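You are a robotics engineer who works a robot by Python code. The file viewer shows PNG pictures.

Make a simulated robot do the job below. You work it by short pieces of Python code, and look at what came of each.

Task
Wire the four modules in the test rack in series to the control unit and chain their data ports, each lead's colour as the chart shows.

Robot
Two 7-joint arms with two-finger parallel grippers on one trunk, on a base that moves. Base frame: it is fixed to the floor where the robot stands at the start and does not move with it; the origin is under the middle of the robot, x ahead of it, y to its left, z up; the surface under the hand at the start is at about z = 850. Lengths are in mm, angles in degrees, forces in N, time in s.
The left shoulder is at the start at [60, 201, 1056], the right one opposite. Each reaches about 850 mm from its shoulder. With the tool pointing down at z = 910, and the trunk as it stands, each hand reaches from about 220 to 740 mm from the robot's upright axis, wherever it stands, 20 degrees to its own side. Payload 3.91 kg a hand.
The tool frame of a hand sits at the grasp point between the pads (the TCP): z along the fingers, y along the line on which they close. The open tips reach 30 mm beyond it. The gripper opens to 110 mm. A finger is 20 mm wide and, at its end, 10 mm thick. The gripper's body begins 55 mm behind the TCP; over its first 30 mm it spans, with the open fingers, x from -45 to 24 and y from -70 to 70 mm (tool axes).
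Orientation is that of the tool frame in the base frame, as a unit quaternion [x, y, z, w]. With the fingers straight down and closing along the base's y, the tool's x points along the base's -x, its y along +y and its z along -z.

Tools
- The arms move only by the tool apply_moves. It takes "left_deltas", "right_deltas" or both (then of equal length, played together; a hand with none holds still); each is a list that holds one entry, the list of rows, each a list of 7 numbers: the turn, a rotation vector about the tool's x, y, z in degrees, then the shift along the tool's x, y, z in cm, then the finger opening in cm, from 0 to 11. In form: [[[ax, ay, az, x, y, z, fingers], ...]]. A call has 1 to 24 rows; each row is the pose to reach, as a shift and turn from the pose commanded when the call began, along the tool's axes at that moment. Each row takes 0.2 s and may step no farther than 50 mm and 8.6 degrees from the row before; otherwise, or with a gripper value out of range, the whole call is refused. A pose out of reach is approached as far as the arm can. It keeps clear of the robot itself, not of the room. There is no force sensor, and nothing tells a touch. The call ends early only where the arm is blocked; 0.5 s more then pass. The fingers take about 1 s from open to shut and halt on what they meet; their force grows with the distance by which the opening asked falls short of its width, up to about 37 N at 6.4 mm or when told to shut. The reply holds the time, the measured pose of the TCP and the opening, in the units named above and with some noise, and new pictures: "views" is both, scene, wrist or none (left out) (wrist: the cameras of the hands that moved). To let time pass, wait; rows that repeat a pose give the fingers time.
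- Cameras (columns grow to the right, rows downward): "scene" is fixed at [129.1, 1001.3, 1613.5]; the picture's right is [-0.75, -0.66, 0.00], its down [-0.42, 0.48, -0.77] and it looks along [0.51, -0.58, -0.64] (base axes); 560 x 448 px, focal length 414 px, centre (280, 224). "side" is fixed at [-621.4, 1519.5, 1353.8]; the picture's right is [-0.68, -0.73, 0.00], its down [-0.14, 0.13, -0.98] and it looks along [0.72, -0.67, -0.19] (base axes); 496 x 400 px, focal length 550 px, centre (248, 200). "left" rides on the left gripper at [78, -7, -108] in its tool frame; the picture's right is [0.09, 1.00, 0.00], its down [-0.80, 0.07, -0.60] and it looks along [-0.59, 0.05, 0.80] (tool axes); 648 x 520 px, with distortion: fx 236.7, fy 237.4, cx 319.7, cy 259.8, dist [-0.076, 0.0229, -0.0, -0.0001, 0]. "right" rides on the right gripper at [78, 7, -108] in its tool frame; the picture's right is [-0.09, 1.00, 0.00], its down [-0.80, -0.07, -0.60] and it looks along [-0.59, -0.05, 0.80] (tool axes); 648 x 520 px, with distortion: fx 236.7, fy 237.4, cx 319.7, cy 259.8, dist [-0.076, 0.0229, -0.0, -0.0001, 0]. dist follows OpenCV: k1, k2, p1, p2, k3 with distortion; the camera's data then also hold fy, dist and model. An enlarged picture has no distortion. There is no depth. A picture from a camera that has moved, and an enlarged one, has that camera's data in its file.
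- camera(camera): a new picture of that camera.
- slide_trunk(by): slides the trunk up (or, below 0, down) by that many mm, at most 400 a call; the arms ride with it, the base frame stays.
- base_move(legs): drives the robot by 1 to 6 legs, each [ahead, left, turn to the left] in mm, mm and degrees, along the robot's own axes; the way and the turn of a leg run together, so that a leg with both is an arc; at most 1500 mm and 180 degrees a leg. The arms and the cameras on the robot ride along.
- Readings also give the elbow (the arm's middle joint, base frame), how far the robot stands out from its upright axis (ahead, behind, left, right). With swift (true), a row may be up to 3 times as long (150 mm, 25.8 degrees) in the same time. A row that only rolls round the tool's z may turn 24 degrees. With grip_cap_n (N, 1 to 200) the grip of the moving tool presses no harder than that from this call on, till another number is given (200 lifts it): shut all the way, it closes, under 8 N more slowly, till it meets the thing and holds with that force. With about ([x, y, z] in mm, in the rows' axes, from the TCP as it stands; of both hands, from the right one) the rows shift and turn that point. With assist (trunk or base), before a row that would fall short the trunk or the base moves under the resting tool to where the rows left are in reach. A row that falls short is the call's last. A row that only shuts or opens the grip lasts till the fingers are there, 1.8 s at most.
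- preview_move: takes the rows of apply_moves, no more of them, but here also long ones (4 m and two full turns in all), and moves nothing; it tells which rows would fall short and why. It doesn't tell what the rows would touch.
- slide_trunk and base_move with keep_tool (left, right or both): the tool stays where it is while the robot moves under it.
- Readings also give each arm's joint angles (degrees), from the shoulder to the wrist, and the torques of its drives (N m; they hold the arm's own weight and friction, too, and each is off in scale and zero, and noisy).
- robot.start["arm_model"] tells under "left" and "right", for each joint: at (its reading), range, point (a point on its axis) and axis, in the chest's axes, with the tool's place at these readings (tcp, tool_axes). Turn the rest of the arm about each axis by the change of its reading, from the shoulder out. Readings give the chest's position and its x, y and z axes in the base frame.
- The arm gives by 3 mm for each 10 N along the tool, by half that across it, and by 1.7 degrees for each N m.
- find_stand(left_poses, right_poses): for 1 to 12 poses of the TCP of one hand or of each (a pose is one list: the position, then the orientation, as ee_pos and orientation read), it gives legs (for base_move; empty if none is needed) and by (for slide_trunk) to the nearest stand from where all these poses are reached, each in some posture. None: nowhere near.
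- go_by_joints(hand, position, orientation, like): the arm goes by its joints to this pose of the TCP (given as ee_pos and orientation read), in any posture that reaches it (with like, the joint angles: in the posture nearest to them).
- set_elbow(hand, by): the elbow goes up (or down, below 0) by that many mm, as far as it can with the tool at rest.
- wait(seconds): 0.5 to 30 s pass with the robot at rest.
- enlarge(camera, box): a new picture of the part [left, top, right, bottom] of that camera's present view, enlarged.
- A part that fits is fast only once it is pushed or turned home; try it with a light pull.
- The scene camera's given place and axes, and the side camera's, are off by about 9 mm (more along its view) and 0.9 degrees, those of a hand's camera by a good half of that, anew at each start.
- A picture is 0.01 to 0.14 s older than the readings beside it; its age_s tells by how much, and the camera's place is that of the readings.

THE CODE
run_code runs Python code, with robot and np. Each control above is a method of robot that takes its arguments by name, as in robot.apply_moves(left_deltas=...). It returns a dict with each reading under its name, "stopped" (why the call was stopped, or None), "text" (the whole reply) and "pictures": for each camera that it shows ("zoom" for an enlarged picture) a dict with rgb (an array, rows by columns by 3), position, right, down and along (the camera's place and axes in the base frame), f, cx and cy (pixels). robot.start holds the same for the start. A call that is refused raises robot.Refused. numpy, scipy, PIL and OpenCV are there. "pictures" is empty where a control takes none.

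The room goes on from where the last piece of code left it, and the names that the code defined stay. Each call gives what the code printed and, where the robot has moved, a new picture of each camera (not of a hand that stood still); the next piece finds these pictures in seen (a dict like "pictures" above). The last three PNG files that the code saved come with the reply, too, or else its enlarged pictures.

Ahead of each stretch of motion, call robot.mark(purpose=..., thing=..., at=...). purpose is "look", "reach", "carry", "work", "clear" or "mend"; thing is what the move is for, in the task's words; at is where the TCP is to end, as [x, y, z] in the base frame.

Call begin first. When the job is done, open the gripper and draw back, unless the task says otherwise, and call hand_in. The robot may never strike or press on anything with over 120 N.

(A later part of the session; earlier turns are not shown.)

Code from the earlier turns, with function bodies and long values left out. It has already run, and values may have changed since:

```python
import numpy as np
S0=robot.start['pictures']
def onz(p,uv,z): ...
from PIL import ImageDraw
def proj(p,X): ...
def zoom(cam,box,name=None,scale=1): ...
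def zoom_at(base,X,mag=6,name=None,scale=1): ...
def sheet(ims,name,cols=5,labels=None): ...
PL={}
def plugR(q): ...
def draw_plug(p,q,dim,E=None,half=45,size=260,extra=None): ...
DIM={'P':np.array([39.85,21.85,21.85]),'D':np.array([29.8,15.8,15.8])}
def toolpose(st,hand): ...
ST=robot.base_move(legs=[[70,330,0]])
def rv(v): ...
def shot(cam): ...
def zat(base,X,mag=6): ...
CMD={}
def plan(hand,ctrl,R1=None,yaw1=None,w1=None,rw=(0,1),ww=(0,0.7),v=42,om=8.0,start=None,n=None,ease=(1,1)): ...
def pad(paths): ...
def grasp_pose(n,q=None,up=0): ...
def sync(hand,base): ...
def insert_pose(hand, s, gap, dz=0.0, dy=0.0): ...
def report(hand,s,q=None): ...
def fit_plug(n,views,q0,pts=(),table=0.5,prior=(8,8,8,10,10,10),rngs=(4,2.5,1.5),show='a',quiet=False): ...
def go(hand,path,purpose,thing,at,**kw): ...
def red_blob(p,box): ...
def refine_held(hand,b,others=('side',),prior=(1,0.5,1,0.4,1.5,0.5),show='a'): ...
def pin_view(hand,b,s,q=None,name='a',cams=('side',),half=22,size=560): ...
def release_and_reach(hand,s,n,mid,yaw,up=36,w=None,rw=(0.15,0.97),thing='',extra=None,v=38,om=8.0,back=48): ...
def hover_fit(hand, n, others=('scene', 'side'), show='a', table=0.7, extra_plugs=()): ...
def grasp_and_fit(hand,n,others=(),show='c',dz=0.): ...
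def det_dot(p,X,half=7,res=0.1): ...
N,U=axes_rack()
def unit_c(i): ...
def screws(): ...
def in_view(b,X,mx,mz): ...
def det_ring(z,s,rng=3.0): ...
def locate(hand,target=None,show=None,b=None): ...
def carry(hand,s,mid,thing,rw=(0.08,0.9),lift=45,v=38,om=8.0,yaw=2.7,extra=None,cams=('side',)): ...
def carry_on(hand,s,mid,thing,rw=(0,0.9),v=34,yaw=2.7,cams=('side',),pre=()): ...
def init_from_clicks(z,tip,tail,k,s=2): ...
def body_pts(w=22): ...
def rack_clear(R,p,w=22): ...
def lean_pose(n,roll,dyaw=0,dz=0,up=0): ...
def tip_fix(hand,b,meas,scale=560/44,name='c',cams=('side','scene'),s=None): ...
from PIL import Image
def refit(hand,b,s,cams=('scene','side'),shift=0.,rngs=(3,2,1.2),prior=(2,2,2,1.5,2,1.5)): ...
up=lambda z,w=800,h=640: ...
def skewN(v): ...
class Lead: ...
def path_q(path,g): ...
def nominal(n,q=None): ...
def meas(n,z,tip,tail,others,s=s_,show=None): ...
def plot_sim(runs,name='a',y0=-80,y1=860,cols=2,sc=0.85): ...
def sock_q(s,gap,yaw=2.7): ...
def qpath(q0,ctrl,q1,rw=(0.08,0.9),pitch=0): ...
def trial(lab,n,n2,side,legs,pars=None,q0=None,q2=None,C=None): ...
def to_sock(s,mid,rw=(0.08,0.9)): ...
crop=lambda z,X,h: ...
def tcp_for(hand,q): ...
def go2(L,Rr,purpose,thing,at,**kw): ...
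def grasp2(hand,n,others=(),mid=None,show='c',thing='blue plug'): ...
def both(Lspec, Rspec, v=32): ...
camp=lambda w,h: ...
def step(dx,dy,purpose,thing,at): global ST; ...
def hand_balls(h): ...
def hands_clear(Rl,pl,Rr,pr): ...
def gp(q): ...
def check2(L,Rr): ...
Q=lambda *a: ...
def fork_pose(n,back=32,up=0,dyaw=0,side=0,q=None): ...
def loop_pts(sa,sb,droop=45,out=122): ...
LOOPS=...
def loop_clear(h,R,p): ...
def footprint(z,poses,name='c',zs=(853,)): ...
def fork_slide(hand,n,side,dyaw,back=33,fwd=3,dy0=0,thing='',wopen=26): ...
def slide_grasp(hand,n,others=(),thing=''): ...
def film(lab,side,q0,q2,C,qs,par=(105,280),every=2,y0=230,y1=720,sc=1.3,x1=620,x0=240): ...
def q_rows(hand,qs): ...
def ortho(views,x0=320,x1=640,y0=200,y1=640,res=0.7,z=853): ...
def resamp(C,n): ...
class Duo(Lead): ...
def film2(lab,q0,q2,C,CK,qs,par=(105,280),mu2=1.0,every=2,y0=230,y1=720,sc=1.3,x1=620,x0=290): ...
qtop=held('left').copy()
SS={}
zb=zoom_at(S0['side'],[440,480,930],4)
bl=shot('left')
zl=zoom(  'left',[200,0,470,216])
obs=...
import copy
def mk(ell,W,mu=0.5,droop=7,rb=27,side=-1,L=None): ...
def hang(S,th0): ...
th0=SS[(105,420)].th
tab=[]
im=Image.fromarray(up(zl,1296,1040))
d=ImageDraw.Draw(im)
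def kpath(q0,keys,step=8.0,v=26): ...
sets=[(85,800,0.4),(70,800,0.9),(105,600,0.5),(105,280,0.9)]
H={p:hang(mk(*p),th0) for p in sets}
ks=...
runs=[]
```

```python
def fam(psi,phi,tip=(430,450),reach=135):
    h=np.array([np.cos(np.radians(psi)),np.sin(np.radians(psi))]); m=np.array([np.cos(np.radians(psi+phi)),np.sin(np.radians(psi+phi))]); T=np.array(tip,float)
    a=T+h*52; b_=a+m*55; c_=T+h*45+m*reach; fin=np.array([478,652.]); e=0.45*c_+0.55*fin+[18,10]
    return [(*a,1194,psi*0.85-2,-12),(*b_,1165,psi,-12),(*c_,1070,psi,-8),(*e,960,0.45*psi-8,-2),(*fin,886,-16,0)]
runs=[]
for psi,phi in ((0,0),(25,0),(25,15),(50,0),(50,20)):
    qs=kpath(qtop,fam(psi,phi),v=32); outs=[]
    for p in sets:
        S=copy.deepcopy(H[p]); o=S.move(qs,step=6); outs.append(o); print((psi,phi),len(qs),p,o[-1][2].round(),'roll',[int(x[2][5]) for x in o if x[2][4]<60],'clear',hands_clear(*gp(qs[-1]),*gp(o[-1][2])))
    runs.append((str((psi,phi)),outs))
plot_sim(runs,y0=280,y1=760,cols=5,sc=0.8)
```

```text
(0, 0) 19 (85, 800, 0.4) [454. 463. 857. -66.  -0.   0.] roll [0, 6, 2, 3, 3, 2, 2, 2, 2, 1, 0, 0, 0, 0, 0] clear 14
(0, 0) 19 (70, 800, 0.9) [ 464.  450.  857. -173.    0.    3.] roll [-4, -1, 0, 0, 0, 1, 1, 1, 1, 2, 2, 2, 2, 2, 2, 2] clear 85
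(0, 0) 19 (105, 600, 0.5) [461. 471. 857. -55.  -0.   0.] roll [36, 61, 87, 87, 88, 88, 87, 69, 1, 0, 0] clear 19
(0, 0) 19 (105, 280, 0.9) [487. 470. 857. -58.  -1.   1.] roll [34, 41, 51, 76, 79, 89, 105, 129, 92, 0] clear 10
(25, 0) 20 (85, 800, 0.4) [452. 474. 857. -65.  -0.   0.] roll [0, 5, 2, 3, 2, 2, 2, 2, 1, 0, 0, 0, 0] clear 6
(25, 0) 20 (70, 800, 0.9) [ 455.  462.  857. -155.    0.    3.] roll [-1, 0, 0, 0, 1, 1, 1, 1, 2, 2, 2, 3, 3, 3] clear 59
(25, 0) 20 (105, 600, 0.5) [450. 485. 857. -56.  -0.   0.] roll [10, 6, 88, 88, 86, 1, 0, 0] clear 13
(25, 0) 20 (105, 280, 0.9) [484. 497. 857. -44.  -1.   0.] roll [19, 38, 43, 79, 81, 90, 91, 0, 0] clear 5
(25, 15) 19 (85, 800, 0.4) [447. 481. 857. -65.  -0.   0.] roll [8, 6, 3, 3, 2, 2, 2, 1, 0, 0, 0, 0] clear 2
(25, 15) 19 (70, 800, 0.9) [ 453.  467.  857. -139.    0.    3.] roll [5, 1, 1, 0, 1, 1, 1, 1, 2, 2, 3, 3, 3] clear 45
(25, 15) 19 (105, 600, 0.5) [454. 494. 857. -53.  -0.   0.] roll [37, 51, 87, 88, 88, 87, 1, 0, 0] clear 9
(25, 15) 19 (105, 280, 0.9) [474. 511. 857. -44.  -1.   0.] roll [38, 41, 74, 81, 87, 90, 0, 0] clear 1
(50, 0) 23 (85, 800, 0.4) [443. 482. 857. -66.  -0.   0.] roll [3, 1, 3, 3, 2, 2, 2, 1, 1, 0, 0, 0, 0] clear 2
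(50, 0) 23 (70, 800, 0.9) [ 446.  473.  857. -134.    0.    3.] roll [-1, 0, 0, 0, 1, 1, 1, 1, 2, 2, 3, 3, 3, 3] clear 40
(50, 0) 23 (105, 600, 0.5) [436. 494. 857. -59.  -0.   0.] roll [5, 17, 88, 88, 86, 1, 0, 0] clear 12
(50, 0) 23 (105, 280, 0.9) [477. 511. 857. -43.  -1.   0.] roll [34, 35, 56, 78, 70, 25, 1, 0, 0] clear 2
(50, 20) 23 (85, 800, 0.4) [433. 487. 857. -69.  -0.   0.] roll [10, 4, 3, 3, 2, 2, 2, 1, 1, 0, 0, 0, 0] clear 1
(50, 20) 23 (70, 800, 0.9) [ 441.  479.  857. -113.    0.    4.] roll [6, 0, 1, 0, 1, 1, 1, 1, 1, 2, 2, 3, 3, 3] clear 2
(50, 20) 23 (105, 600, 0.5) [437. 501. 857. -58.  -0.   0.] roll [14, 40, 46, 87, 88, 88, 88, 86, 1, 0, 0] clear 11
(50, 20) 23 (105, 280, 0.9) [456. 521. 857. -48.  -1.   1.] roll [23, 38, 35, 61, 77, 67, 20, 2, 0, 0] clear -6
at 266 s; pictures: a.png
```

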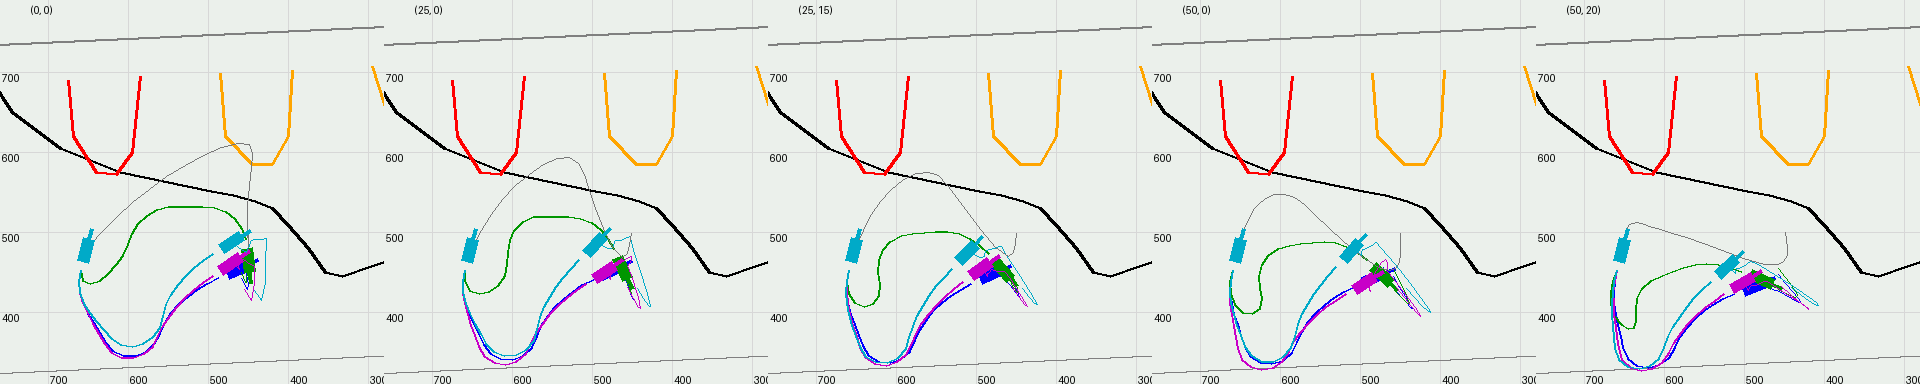

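```python
keys=fam(25,8,tip=(428,450)); keys[-1]=(492,662,886,-24,0); keys[-2]=(keys[-2][0],keys[-2][1]+4,960,0,-2)
qs=kpath(qtop,keys,v=32)
for p in sets[:3]:
    S=copy.deepcopy(H[p]); o=S.move(qs,step=6); print(p,o[-1][2].round(),'clear',hands_clear(*gp(qs[-1]),*gp(o[-1][2])),'cable to loops',min(int(np.linalg.norm(x[1][:,None]-np.vstack(LOOPS)[None],axis=2).min()) for x in o))
L=q_rows('left',qs); print(len(L),[loop_clear('left',w['R'],w['p']) for w in L],min(hands_clear(w['R'],w['p'],CMD['right']['R'],CMD['right']['p']) for w in L))
go('left',L,'carry','lay the free plug of the blue lead flat for the other hand',L[-1]['p'])
X=[450,520,860]; za=zoom_at(S0['scene'],X,4,'a',2); zb=zoom_at(S0['side'],X,5,'b',2)
```

```text
(85, 800, 0.4) [447. 478. 857. -72.  -0.   0.] clear 13 cable to loops 64
(70, 800, 0.9) [ 453.  465.  857. -146.    0.    3.] clear 62 cable to loops 60
(105, 600, 0.5) [456. 491. 857. -60.  -0.   0.] clear 16 cable to loops 64
19 [265, 275, 282, 281, 265, 241, 216, 189, 160, 133, 107, 82, 63, 47, 36, 41, 60, 70, 74] 111
{'left': 19} every row is in reach
t=273.4 left rows=19 pos=[481.7 667.4 910.6] err=[ 1.51  0.12 -1.42] rot err=[-0.02  0.23 -0.11] w=14.7 q=[ 15.  27.  27. 122. -56.  33.  29.] chest z=1053.7
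at 273 s; pictures: scene, left, side, a.png, b.png
```

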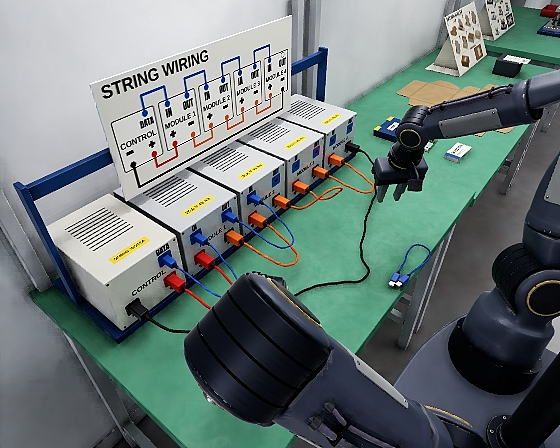

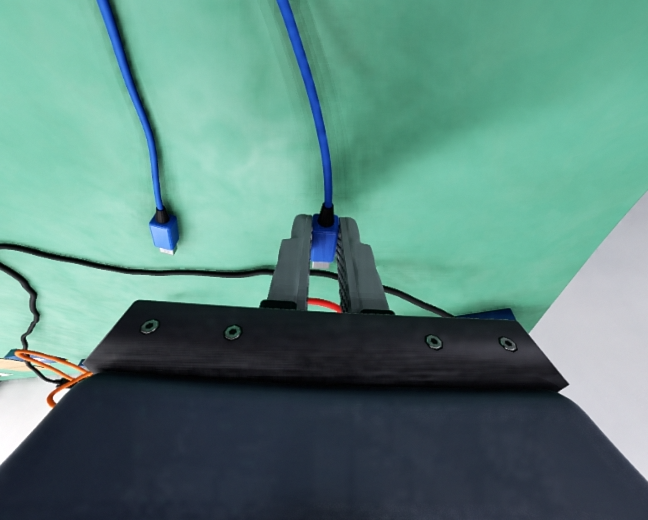

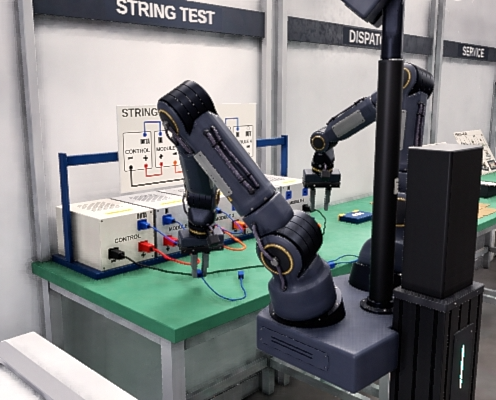

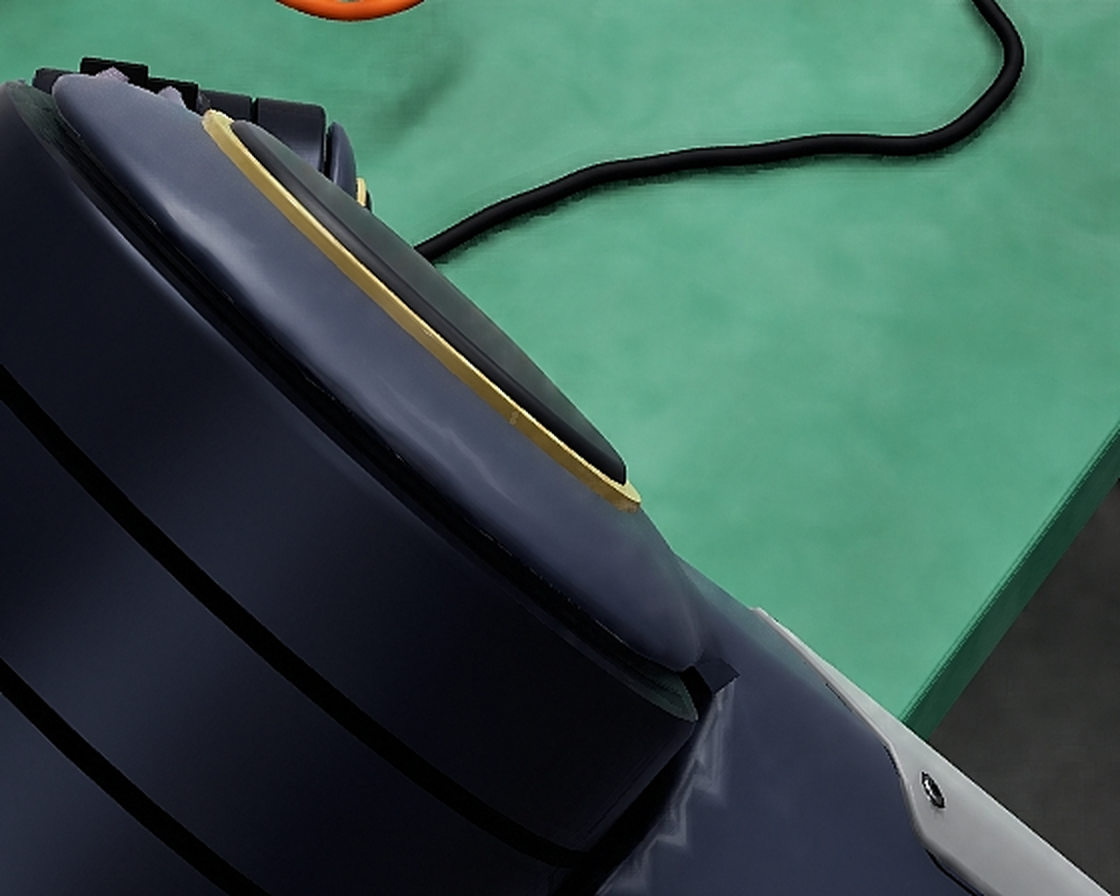

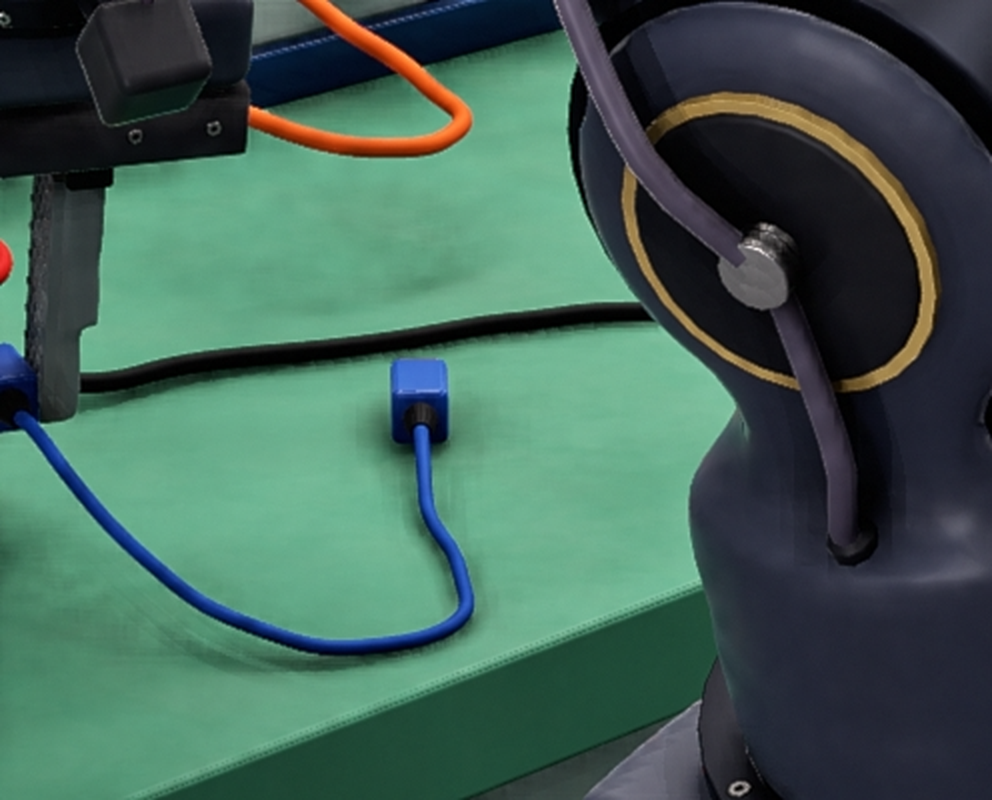

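```python
bl=shot('left'); X=onz(bl,np.array([165,232.]),857.); zl=zat(bl,X,6); Image.fromarray(up(zl,1296,1040)).save('a.png')
q0=np.r_[X,-40,0,0]; q=fit_plug('B2b',[zl,zoom_at(S0['side'],X,6)],q0,prior=(4,4,1,6,3,4),rngs=(4,2.5,1.2),show='c'); PL['B2b']=q
print('clear',hands_clear(CMD['left']['R'],CMD['left']['p'],*grasp_pose('B2b')),hands_clear(CMD['left']['R'],CMD['left']['p'],*grasp_pose('B2b',up=45)))
```

```text
B2b [471.73 529.86 857.52 -41.83   0.47  -0.35] sd [0.23 0.36 0.28 0.54 0.88 1.19] low 0.1 [(57, 0.03), (44, 0.25)]
clear -2 2
at 273 s; pictures: a.png, c.png
```

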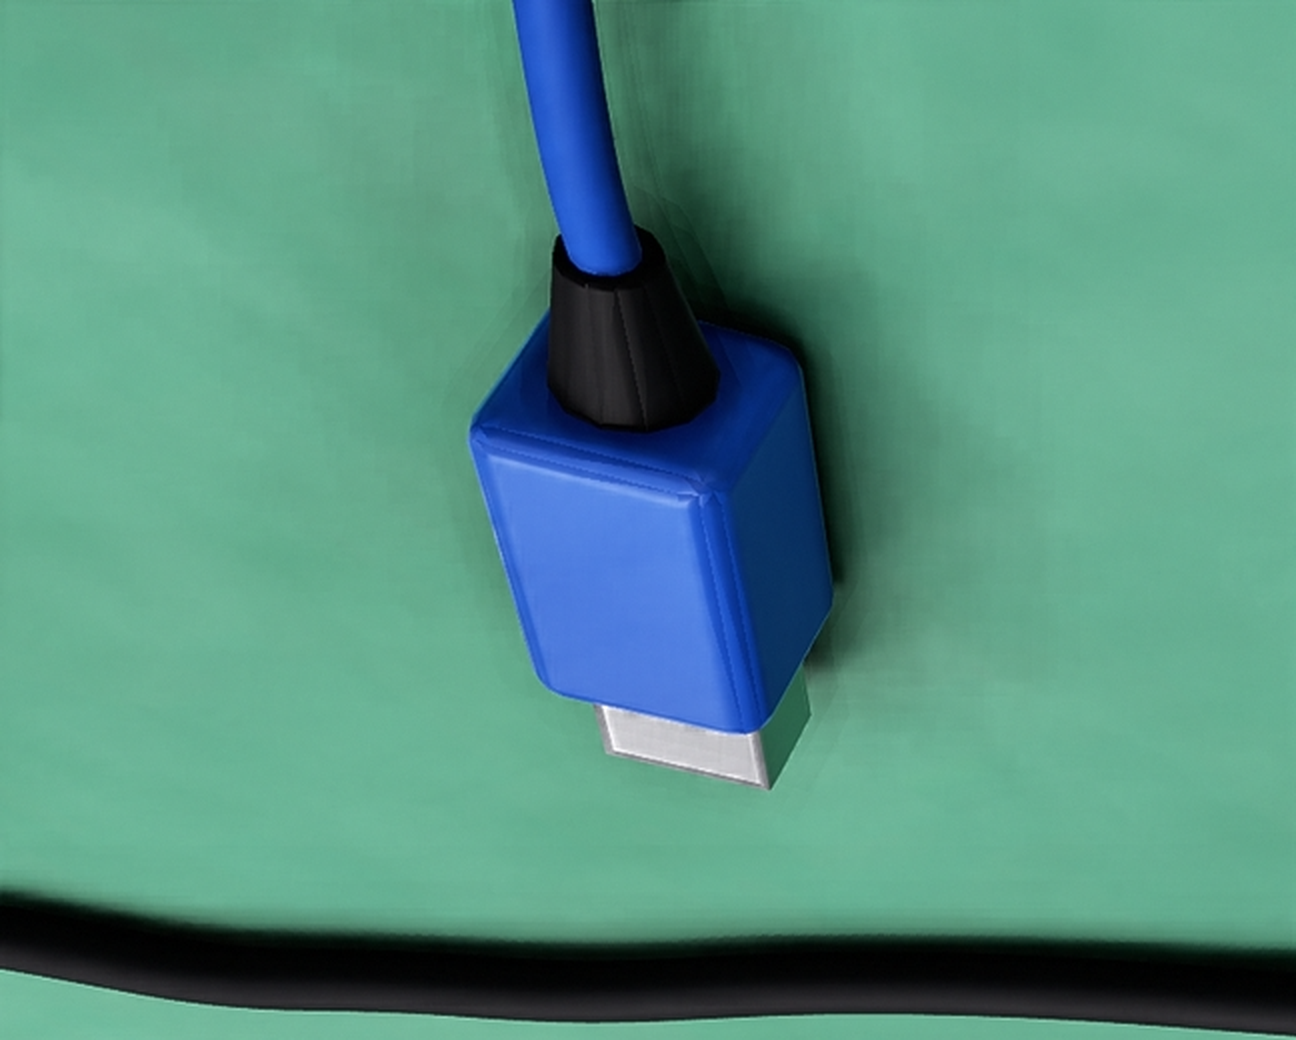

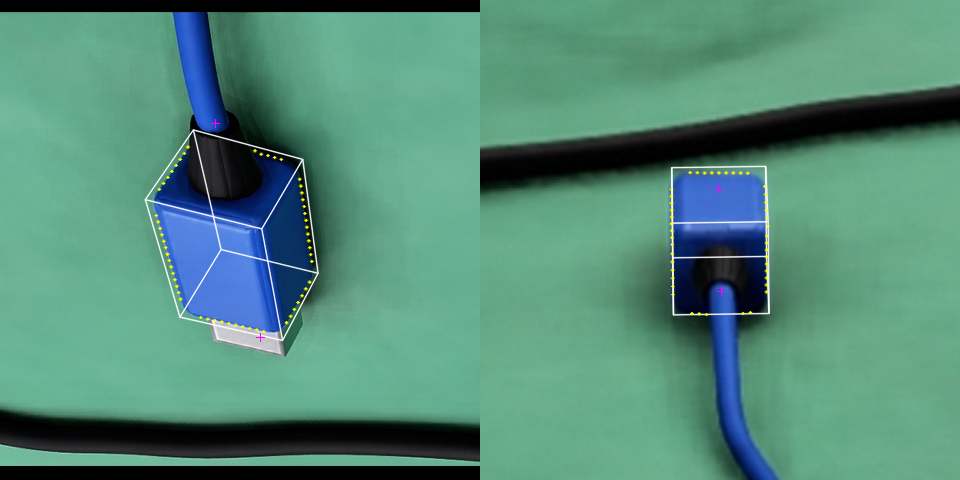

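```python
Rl,pl=tcp_for('left',[502,686,886,-24,0,0]); L=plan('left',[pl],Rl,-24,v=12)
qp=PL['B2b'].copy(); qp[4:]=0; qp[3]=-40; qp[:2]+=[1,3]; Rg,pg=grasp_pose('B2b',qp,up=42)
Rr=plan('right',[[466,360,1012],pg+[0,-30,30],pg],Rg,-40,32,v=36)
P_=pad({'left':L,'right':Rr}); print([hands_clear(a['R'],a['p'],b_['R'],b_['p']) for a,b_ in zip(P_['left'],P_['right'])],hands_clear(Rl,pl,*grasp_pose('B2b',qp)))
go2(L,Rr,'reach','other plug of the blue lead for module 3 IN',grasp_pose('B2b',qp)[1])
br=shot('right'); zr=zat(br,PL['B2b'][:3],3.2); zs=zoom_at(S0['side'],PL['B2b'][:3],6)
sheet([draw_plug(z,PL['B2b'],DIM['D'],[],half=50,size=600) for z in (zr,zs)],'a',2)
```

```text
[330, 311, 282, 248, 214, 181, 149, 118, 88, 55, 32, 23] 22
{'left': 12, 'right': 12} every row is in reach
t=276.8 left rows=12 pos=[489.1 690.3 913.2] err=[-1.09 -0.98  1.18] rot err=[-0.03  0.24 -0.  ] w=14.7 q=[ 19.  27.  27. 120. -53.  33.  23.] chest z=1053.6
t=276.8 right rows=12 pos=[463.9 539.3 925.2] err=[-0.32 -0.69 -0.02] rot err=[0.04 0.33 0.18] w=31.9 q=[-60.  47. -24. 103. -19.  45.  94.] chest z=1053.6
at 277 s; pictures: scene, right, left, side, a.png
```

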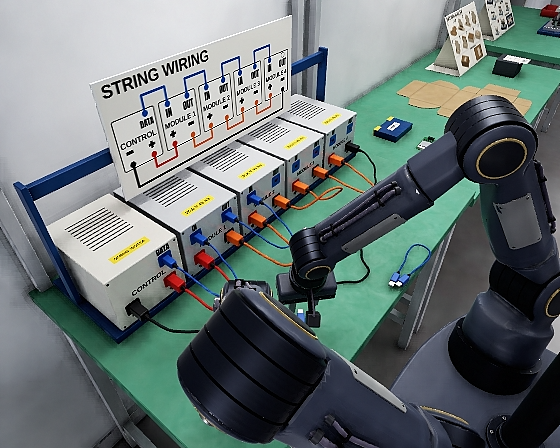

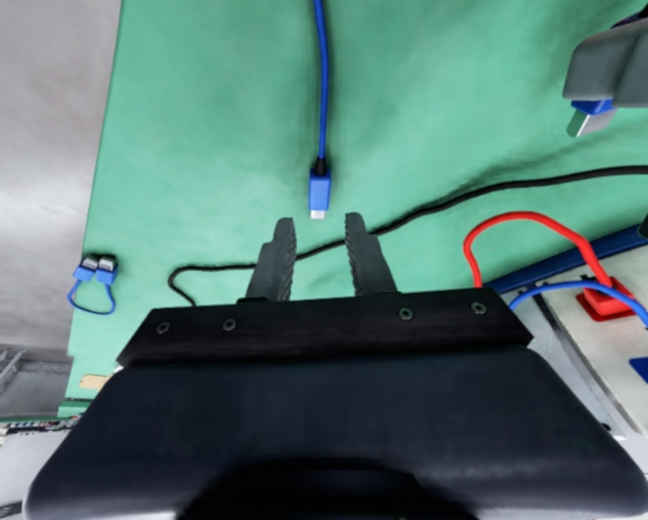

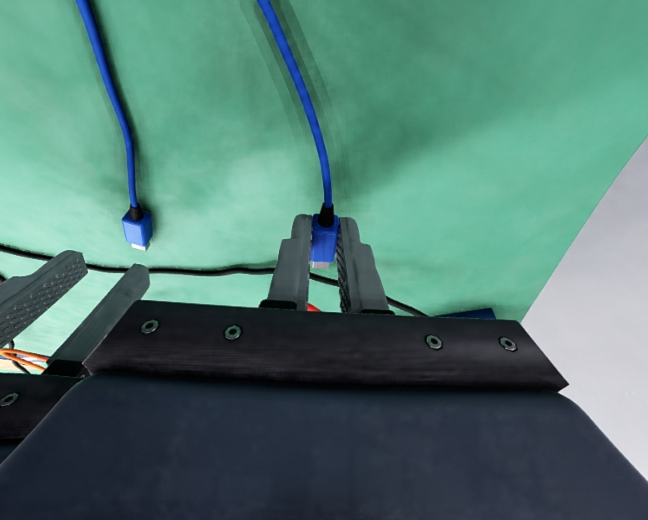

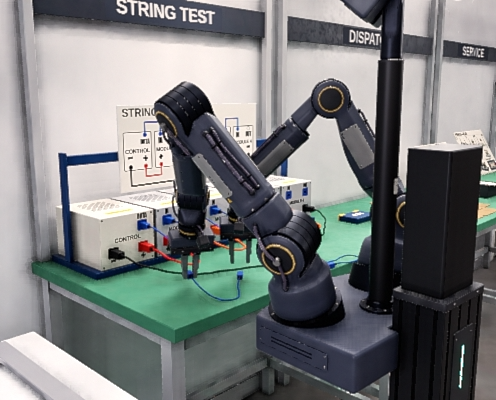

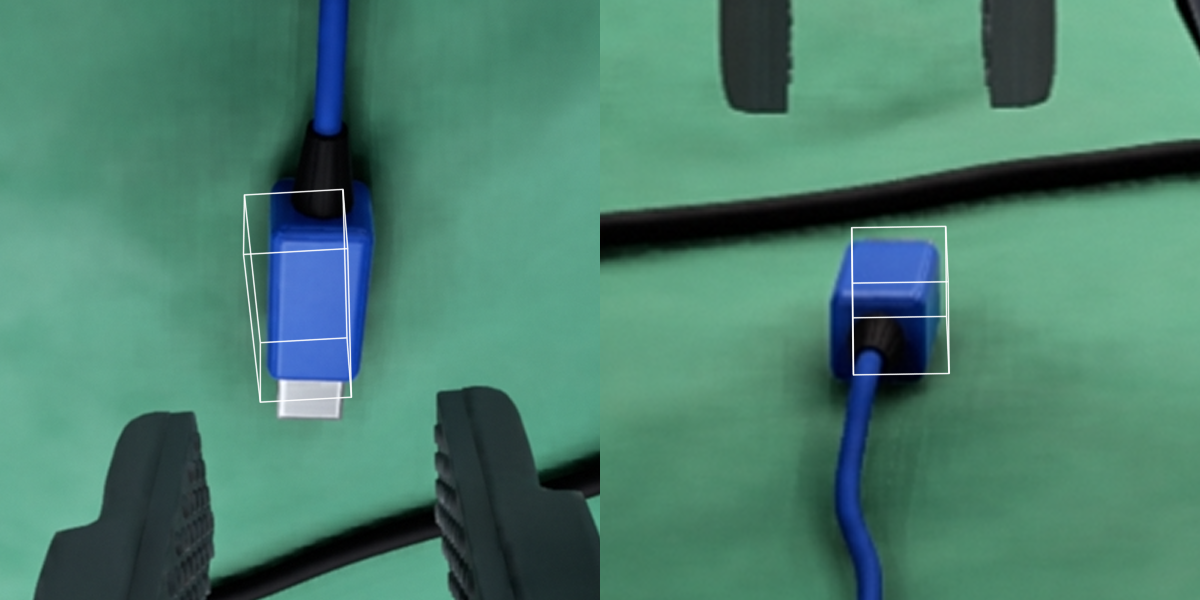

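```python
q0=PL['B2b'].copy(); q0[:2]+=[-0.5,4]; q0[3]=-46; q0[4:]=0
PL['B2b']=fit_plug('B2b',[zr,zs],q0,prior=(4,4,1,4,2,2),rngs=(3.5,2,1.2),show=None)
b=hover_fit('right','B2b',others=('side',))
q=PL['B2b'].copy(); q[3]+=3; q[4:]=0; PL['B2b']=q
cl_=hands_clear(CMD['left']['R'],CMD['left']['p'],*grasp_pose('B2b')); print('clear',cl_); assert cl_>10
b=grasp2('right','B2b',others=('side',),thing='other plug of the blue lead')
```

```text
B2b [471.81 533.71 856.94 -47.67   0.44   0.03] sd [0.29 0.28 0.35 0.51 1.24 0.78] low -0.4 [(54, 0.04), (43, 0.47)]
B2b [470.47 534.3  857.04 -46.77   0.13   0.44] sd [1.33 1.22 0.58 0.9  1.12 2.14] low -0.3 [(44, 0.05)]
sync right [ 0.17 -0.88  1.04] [-0.11  0.07  0.06]
B2b [470.36 534.45 857.1  -47.41   0.17   0.53] sd [0.78 0.72 0.39 0.48 0.97 0.86] low -0.3 hand edges 57 0.03
clear 18
{'right': 7} every row is in reach
t=278.9 right rows=7 pos=[463.6 542.3 883.9] err=[1.17 0.08 1.11] rot err=[-0.17  0.28 -0.16] w=14.6 q=[-60.  54. -25. 103. -17.  40.  99.] chest z=1053.6
B2b [469.75 535.08 857.04 -44.27   0.1    0.04] sd [0.33 0.34 0.37 0.4  0.69 0.63] low -0.3 [(54, 0.17), (45, 0.45)]
grip [-2.73  0.03 27.57] [0.04 0.1  0.14]
at 279 s; pictures: scene, right, side, a.png, c.png
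```

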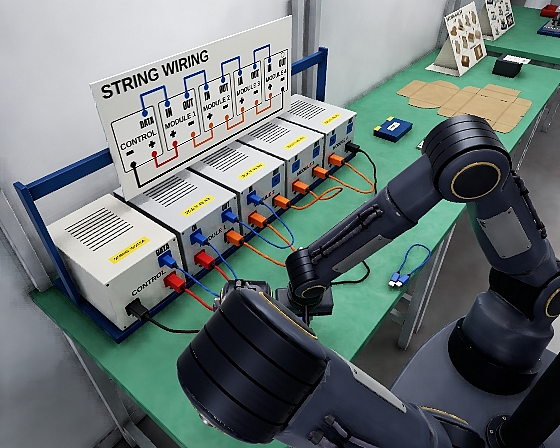

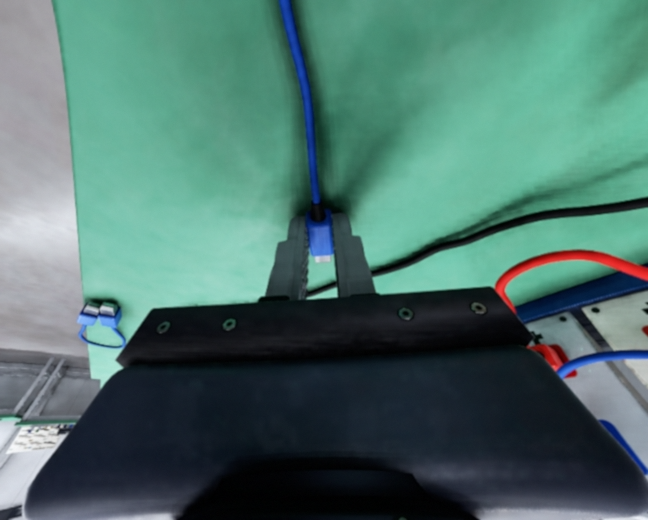

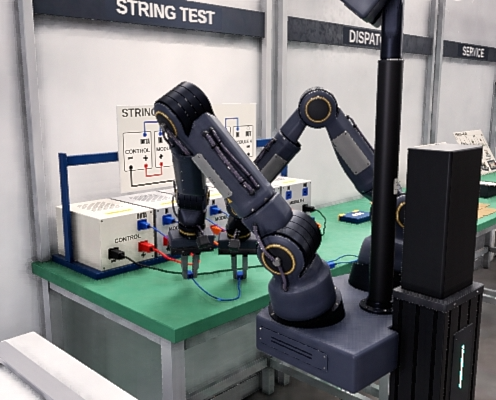

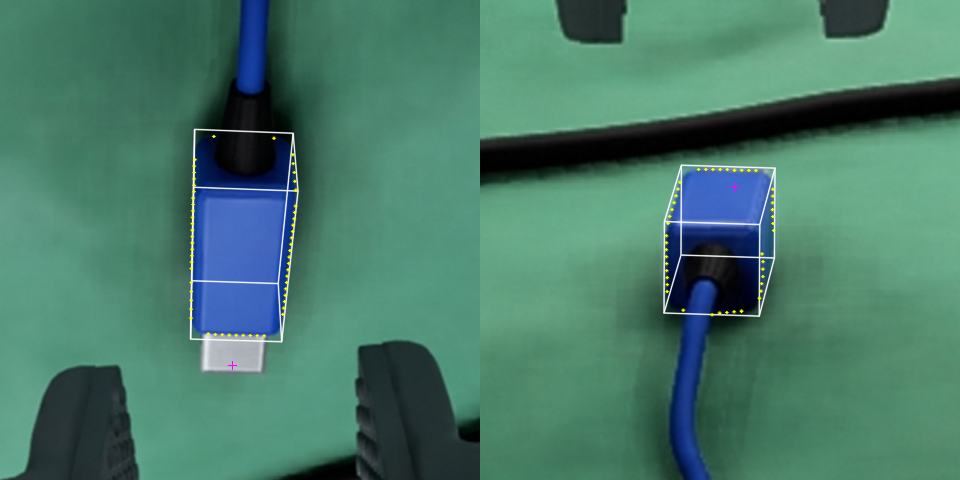

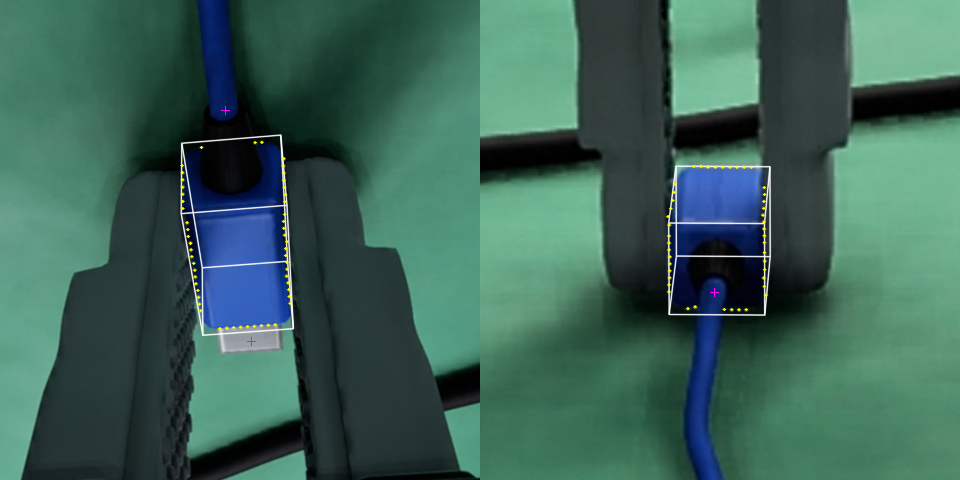

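```python
Rl,pl=tcp_for('left',[515,662,1005,2.7,0,0]); Rr_,pr=tcp_for('right',[515,503,1005,-3,0,0]); cl=CMD['left']['p']; cr=CMD['right']['p']
L,Rr=both(dict(ctrl=[cl+[3,-6,50],pl],R1=Rl,yaw1=2.7,rw=(0.3,1.0)),dict(ctrl=[cr+[8,-8,55],pr],R1=Rr_,yaw1=-3,rw=(0.05,0.85)),v=30)
check2(L,Rr)
go2(L,Rr,'carry','blue lead to module 2 OUT and module 3 IN',insert_pose('left','2O',0.4)[1])
step(17,-360,'carry','blue lead to module 2 OUT and module 3 IN',insert_pose('left','2O',0.4)[1])
zoom_at(S0['scene'],[660,230,940],4,'a',2); zoom_at(S0['side'],[660,230,940],6,'b',2)
```

```text
spacing [154, 154, 153, 153, 153, 153, 154, 157, 157]
clear [19, 21, 24, 27, 30, 31, 35, 37, 36]
tails [148, 149, 150, 150, 151, 152, 153, 155, 156]
{'left': 9, 'right': 9} every row is in reach
t=281.8 left rows=9 pos=[ 503.6  662.5 1029.6] err=[ 1.53  1.09 -1.42] rot err=[-0.16 -0.06 -0.04] w=14.7 q=[  6.  17.  30. 110. -42.  54.  46.] chest z=1053.6
t=281.8 right rows=9 pos=[ 505.5  504.6 1031. ] err=[0.76 1.05 0.27] rot err=[-0.14  0.34 -0.47] w=14.6 q=[-47.  30. -14. 100. -24.  52.  51.] chest z=1053.6
base [ 60.2 509.2   0.1] -> [ 81.5 158.7   0.1] stopped None t 284.2
left reading-model [-1.8 -5.8 -0.8] [ 0.02  0.07 -0.24]
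right reading-model [-3.5 -8.  -0.4] [ 0.29 -0.09  0.05]
at 284 s; pictures: scene, right, left, side, a.png, b.png
```

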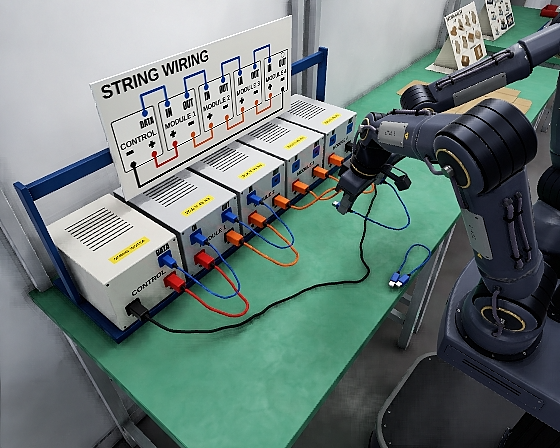

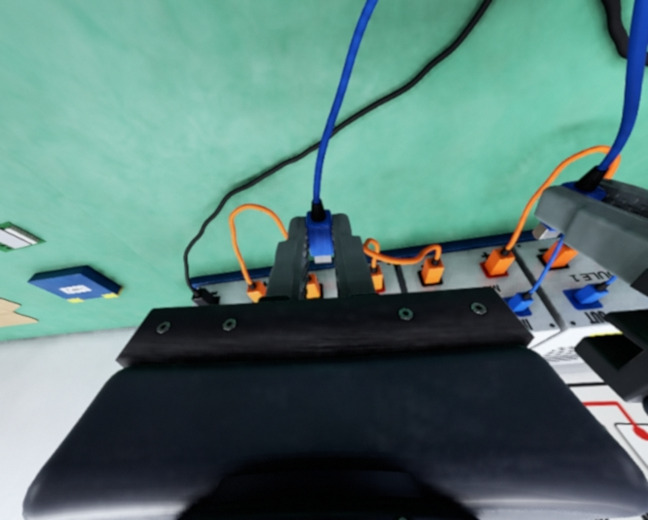

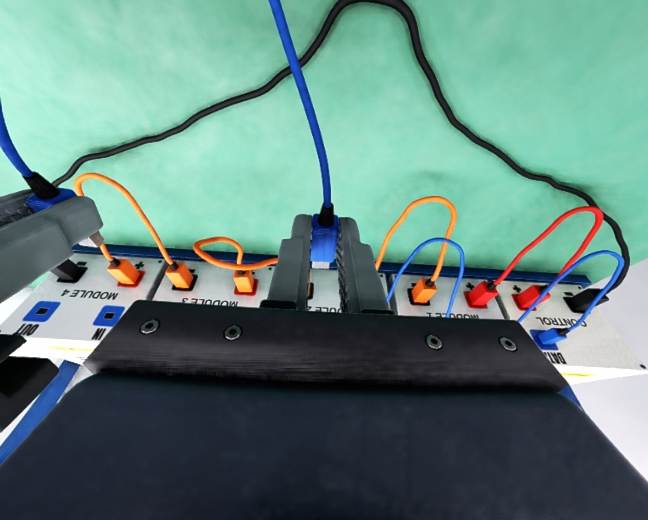

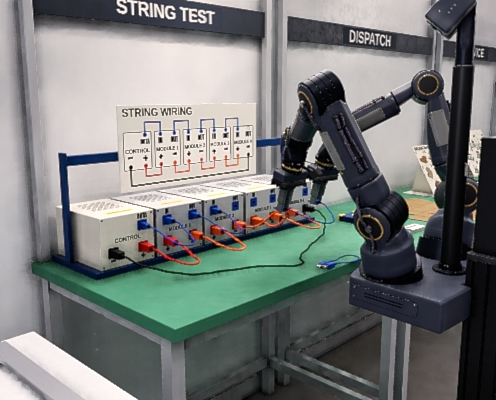

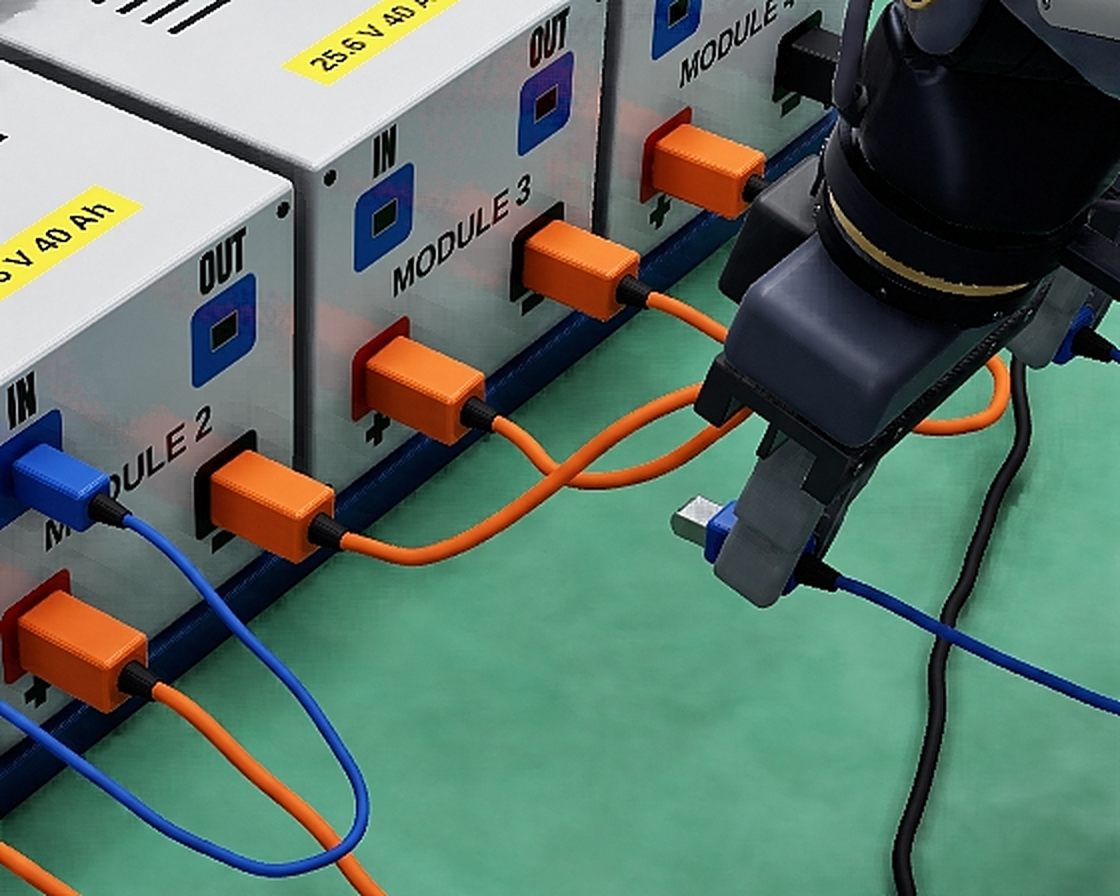

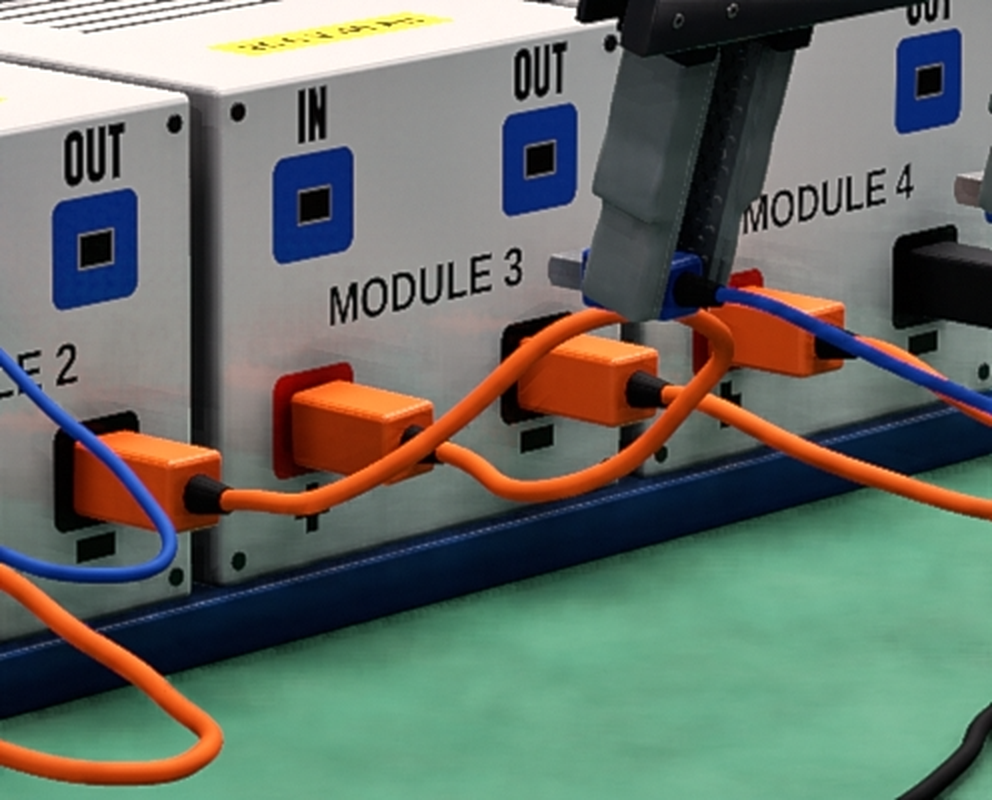

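```python
for h in('left','right'):
    R_,o_=toolpose(ST,h); CMD[h]['p']=o_.copy(); b=locate(h); sync(h,b); print(h,CMD[h]['p'])
Ri,pi_=insert_pose('left','2O',21); Rw,pw=tcp_for('right',[688,138,1008,-2,0,0]); cl=CMD['left']['p']; cr=CMD['right']['p']
L,Rr=both(dict(ctrl=[[610,296,1032],pi_-N*30+[0,0,9],pi_],R1=Ri,yaw1=2.7),dict(ctrl=[[610,140,1038],pw],R1=Rw,yaw1=-2),v=32)
check2(L,Rr); print([loop_clear('left',w['R'],w['p']) for w in L],[loop_clear('right',w['R'],w['p']) for w in Rr])
go2(L,Rr,'carry','blue lead to module 2 OUT and module 3 IN',insert_pose('left','2O',0.4)[1])
b=locate('left'); sync('left',b); report('left','2O'); q=refit('left',b,'2O',rngs=(2,1.5,1.0),prior=(1,1,1,1,1,1))
```

```text
left85 [-0.03 -0.02 -0.02 -0.1  -0.22  0.39] sd [1.25 1.29 1.06] {'4O': 0.0}
sync left [ 0.3  -2.24  0.68] [ 0.01 -0.14 -0.1 ]
left [ 522.3   303.16 1030.58]
right86 [0. 0. 0. 0. 0. 0.] sd [1.5 1.5 1.5] {}
sync right [1.98 1.34 0.77] [ 0.11 -0.01 -0.1 ]
right [ 524.68  146.64 1031.17]
spacing [156, 155, 155, 155, 156, 157, 159, 160]
clear [35, 35, 35, 36, 35, 35, 36, 37]
tails [154, 154, 154, 154, 155, 157, 158, 159]
[92, 75, 55, 42, 43, 56, 61, 59] [82, 70, 54, 43, 41, 48, 57, 62]
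{'left': 8, 'right': 8} every row is in reach
t=286.3 left rows=8 pos=[ 707.2  293.5 1002.7] err=[ 0.6  -0.2  -2.37] rot err=[-0.13  0.05 -0.29] w=14.7 q=[  2.  46.  25.  70. -47.  64.  35.] chest z=1053.6
t=286.3 right rows=8 pos=[ 676.   137.8 1033. ] err=[-1.74 -0.57 -0.73] rot err=[ 0.13 -0.11 -0.16] w=14.6 q=[-32.  47. -11.  67. -20.  60.  33.] chest z=1053.6
left87 [-0.08 -0.03  0.01 -1.91  0.72  0.23] sd [0.31 0.47 0.36] {'3I': 0.3, '3O': 0.3, 's1Rt': 0.5, 's1Rb': 0.4, 's2Rb': 0.1, 's3Lb': 0.1}
sync left [-0.55  1.12 -2.28] [-0.03 -0.   -0.13]
tip (N,U,z) [-8.36  0.92 -2.88] front [-21.36   0.97  -2.88] ang [-0.21  0.01 -0.06]
B2a [718.67 295.25 976.54   3.17   0.1    0.25] sd [0.31 0.12 0.26 0.59 0.74 0.8 ] low 119.2 [(51, 0.17), (21, 0.16), (15, 0.24)]
grip [-5.03  0.13 28.08] [ 0.6  -0.11  0.83]
tip (N,U,z) [-8.81  1.22 -2.55] front [-21.81   1.12  -2.53] ang [0.45 0.1  0.25]
at 286 s; pictures: scene, right, left, side, c.png, a.png
```

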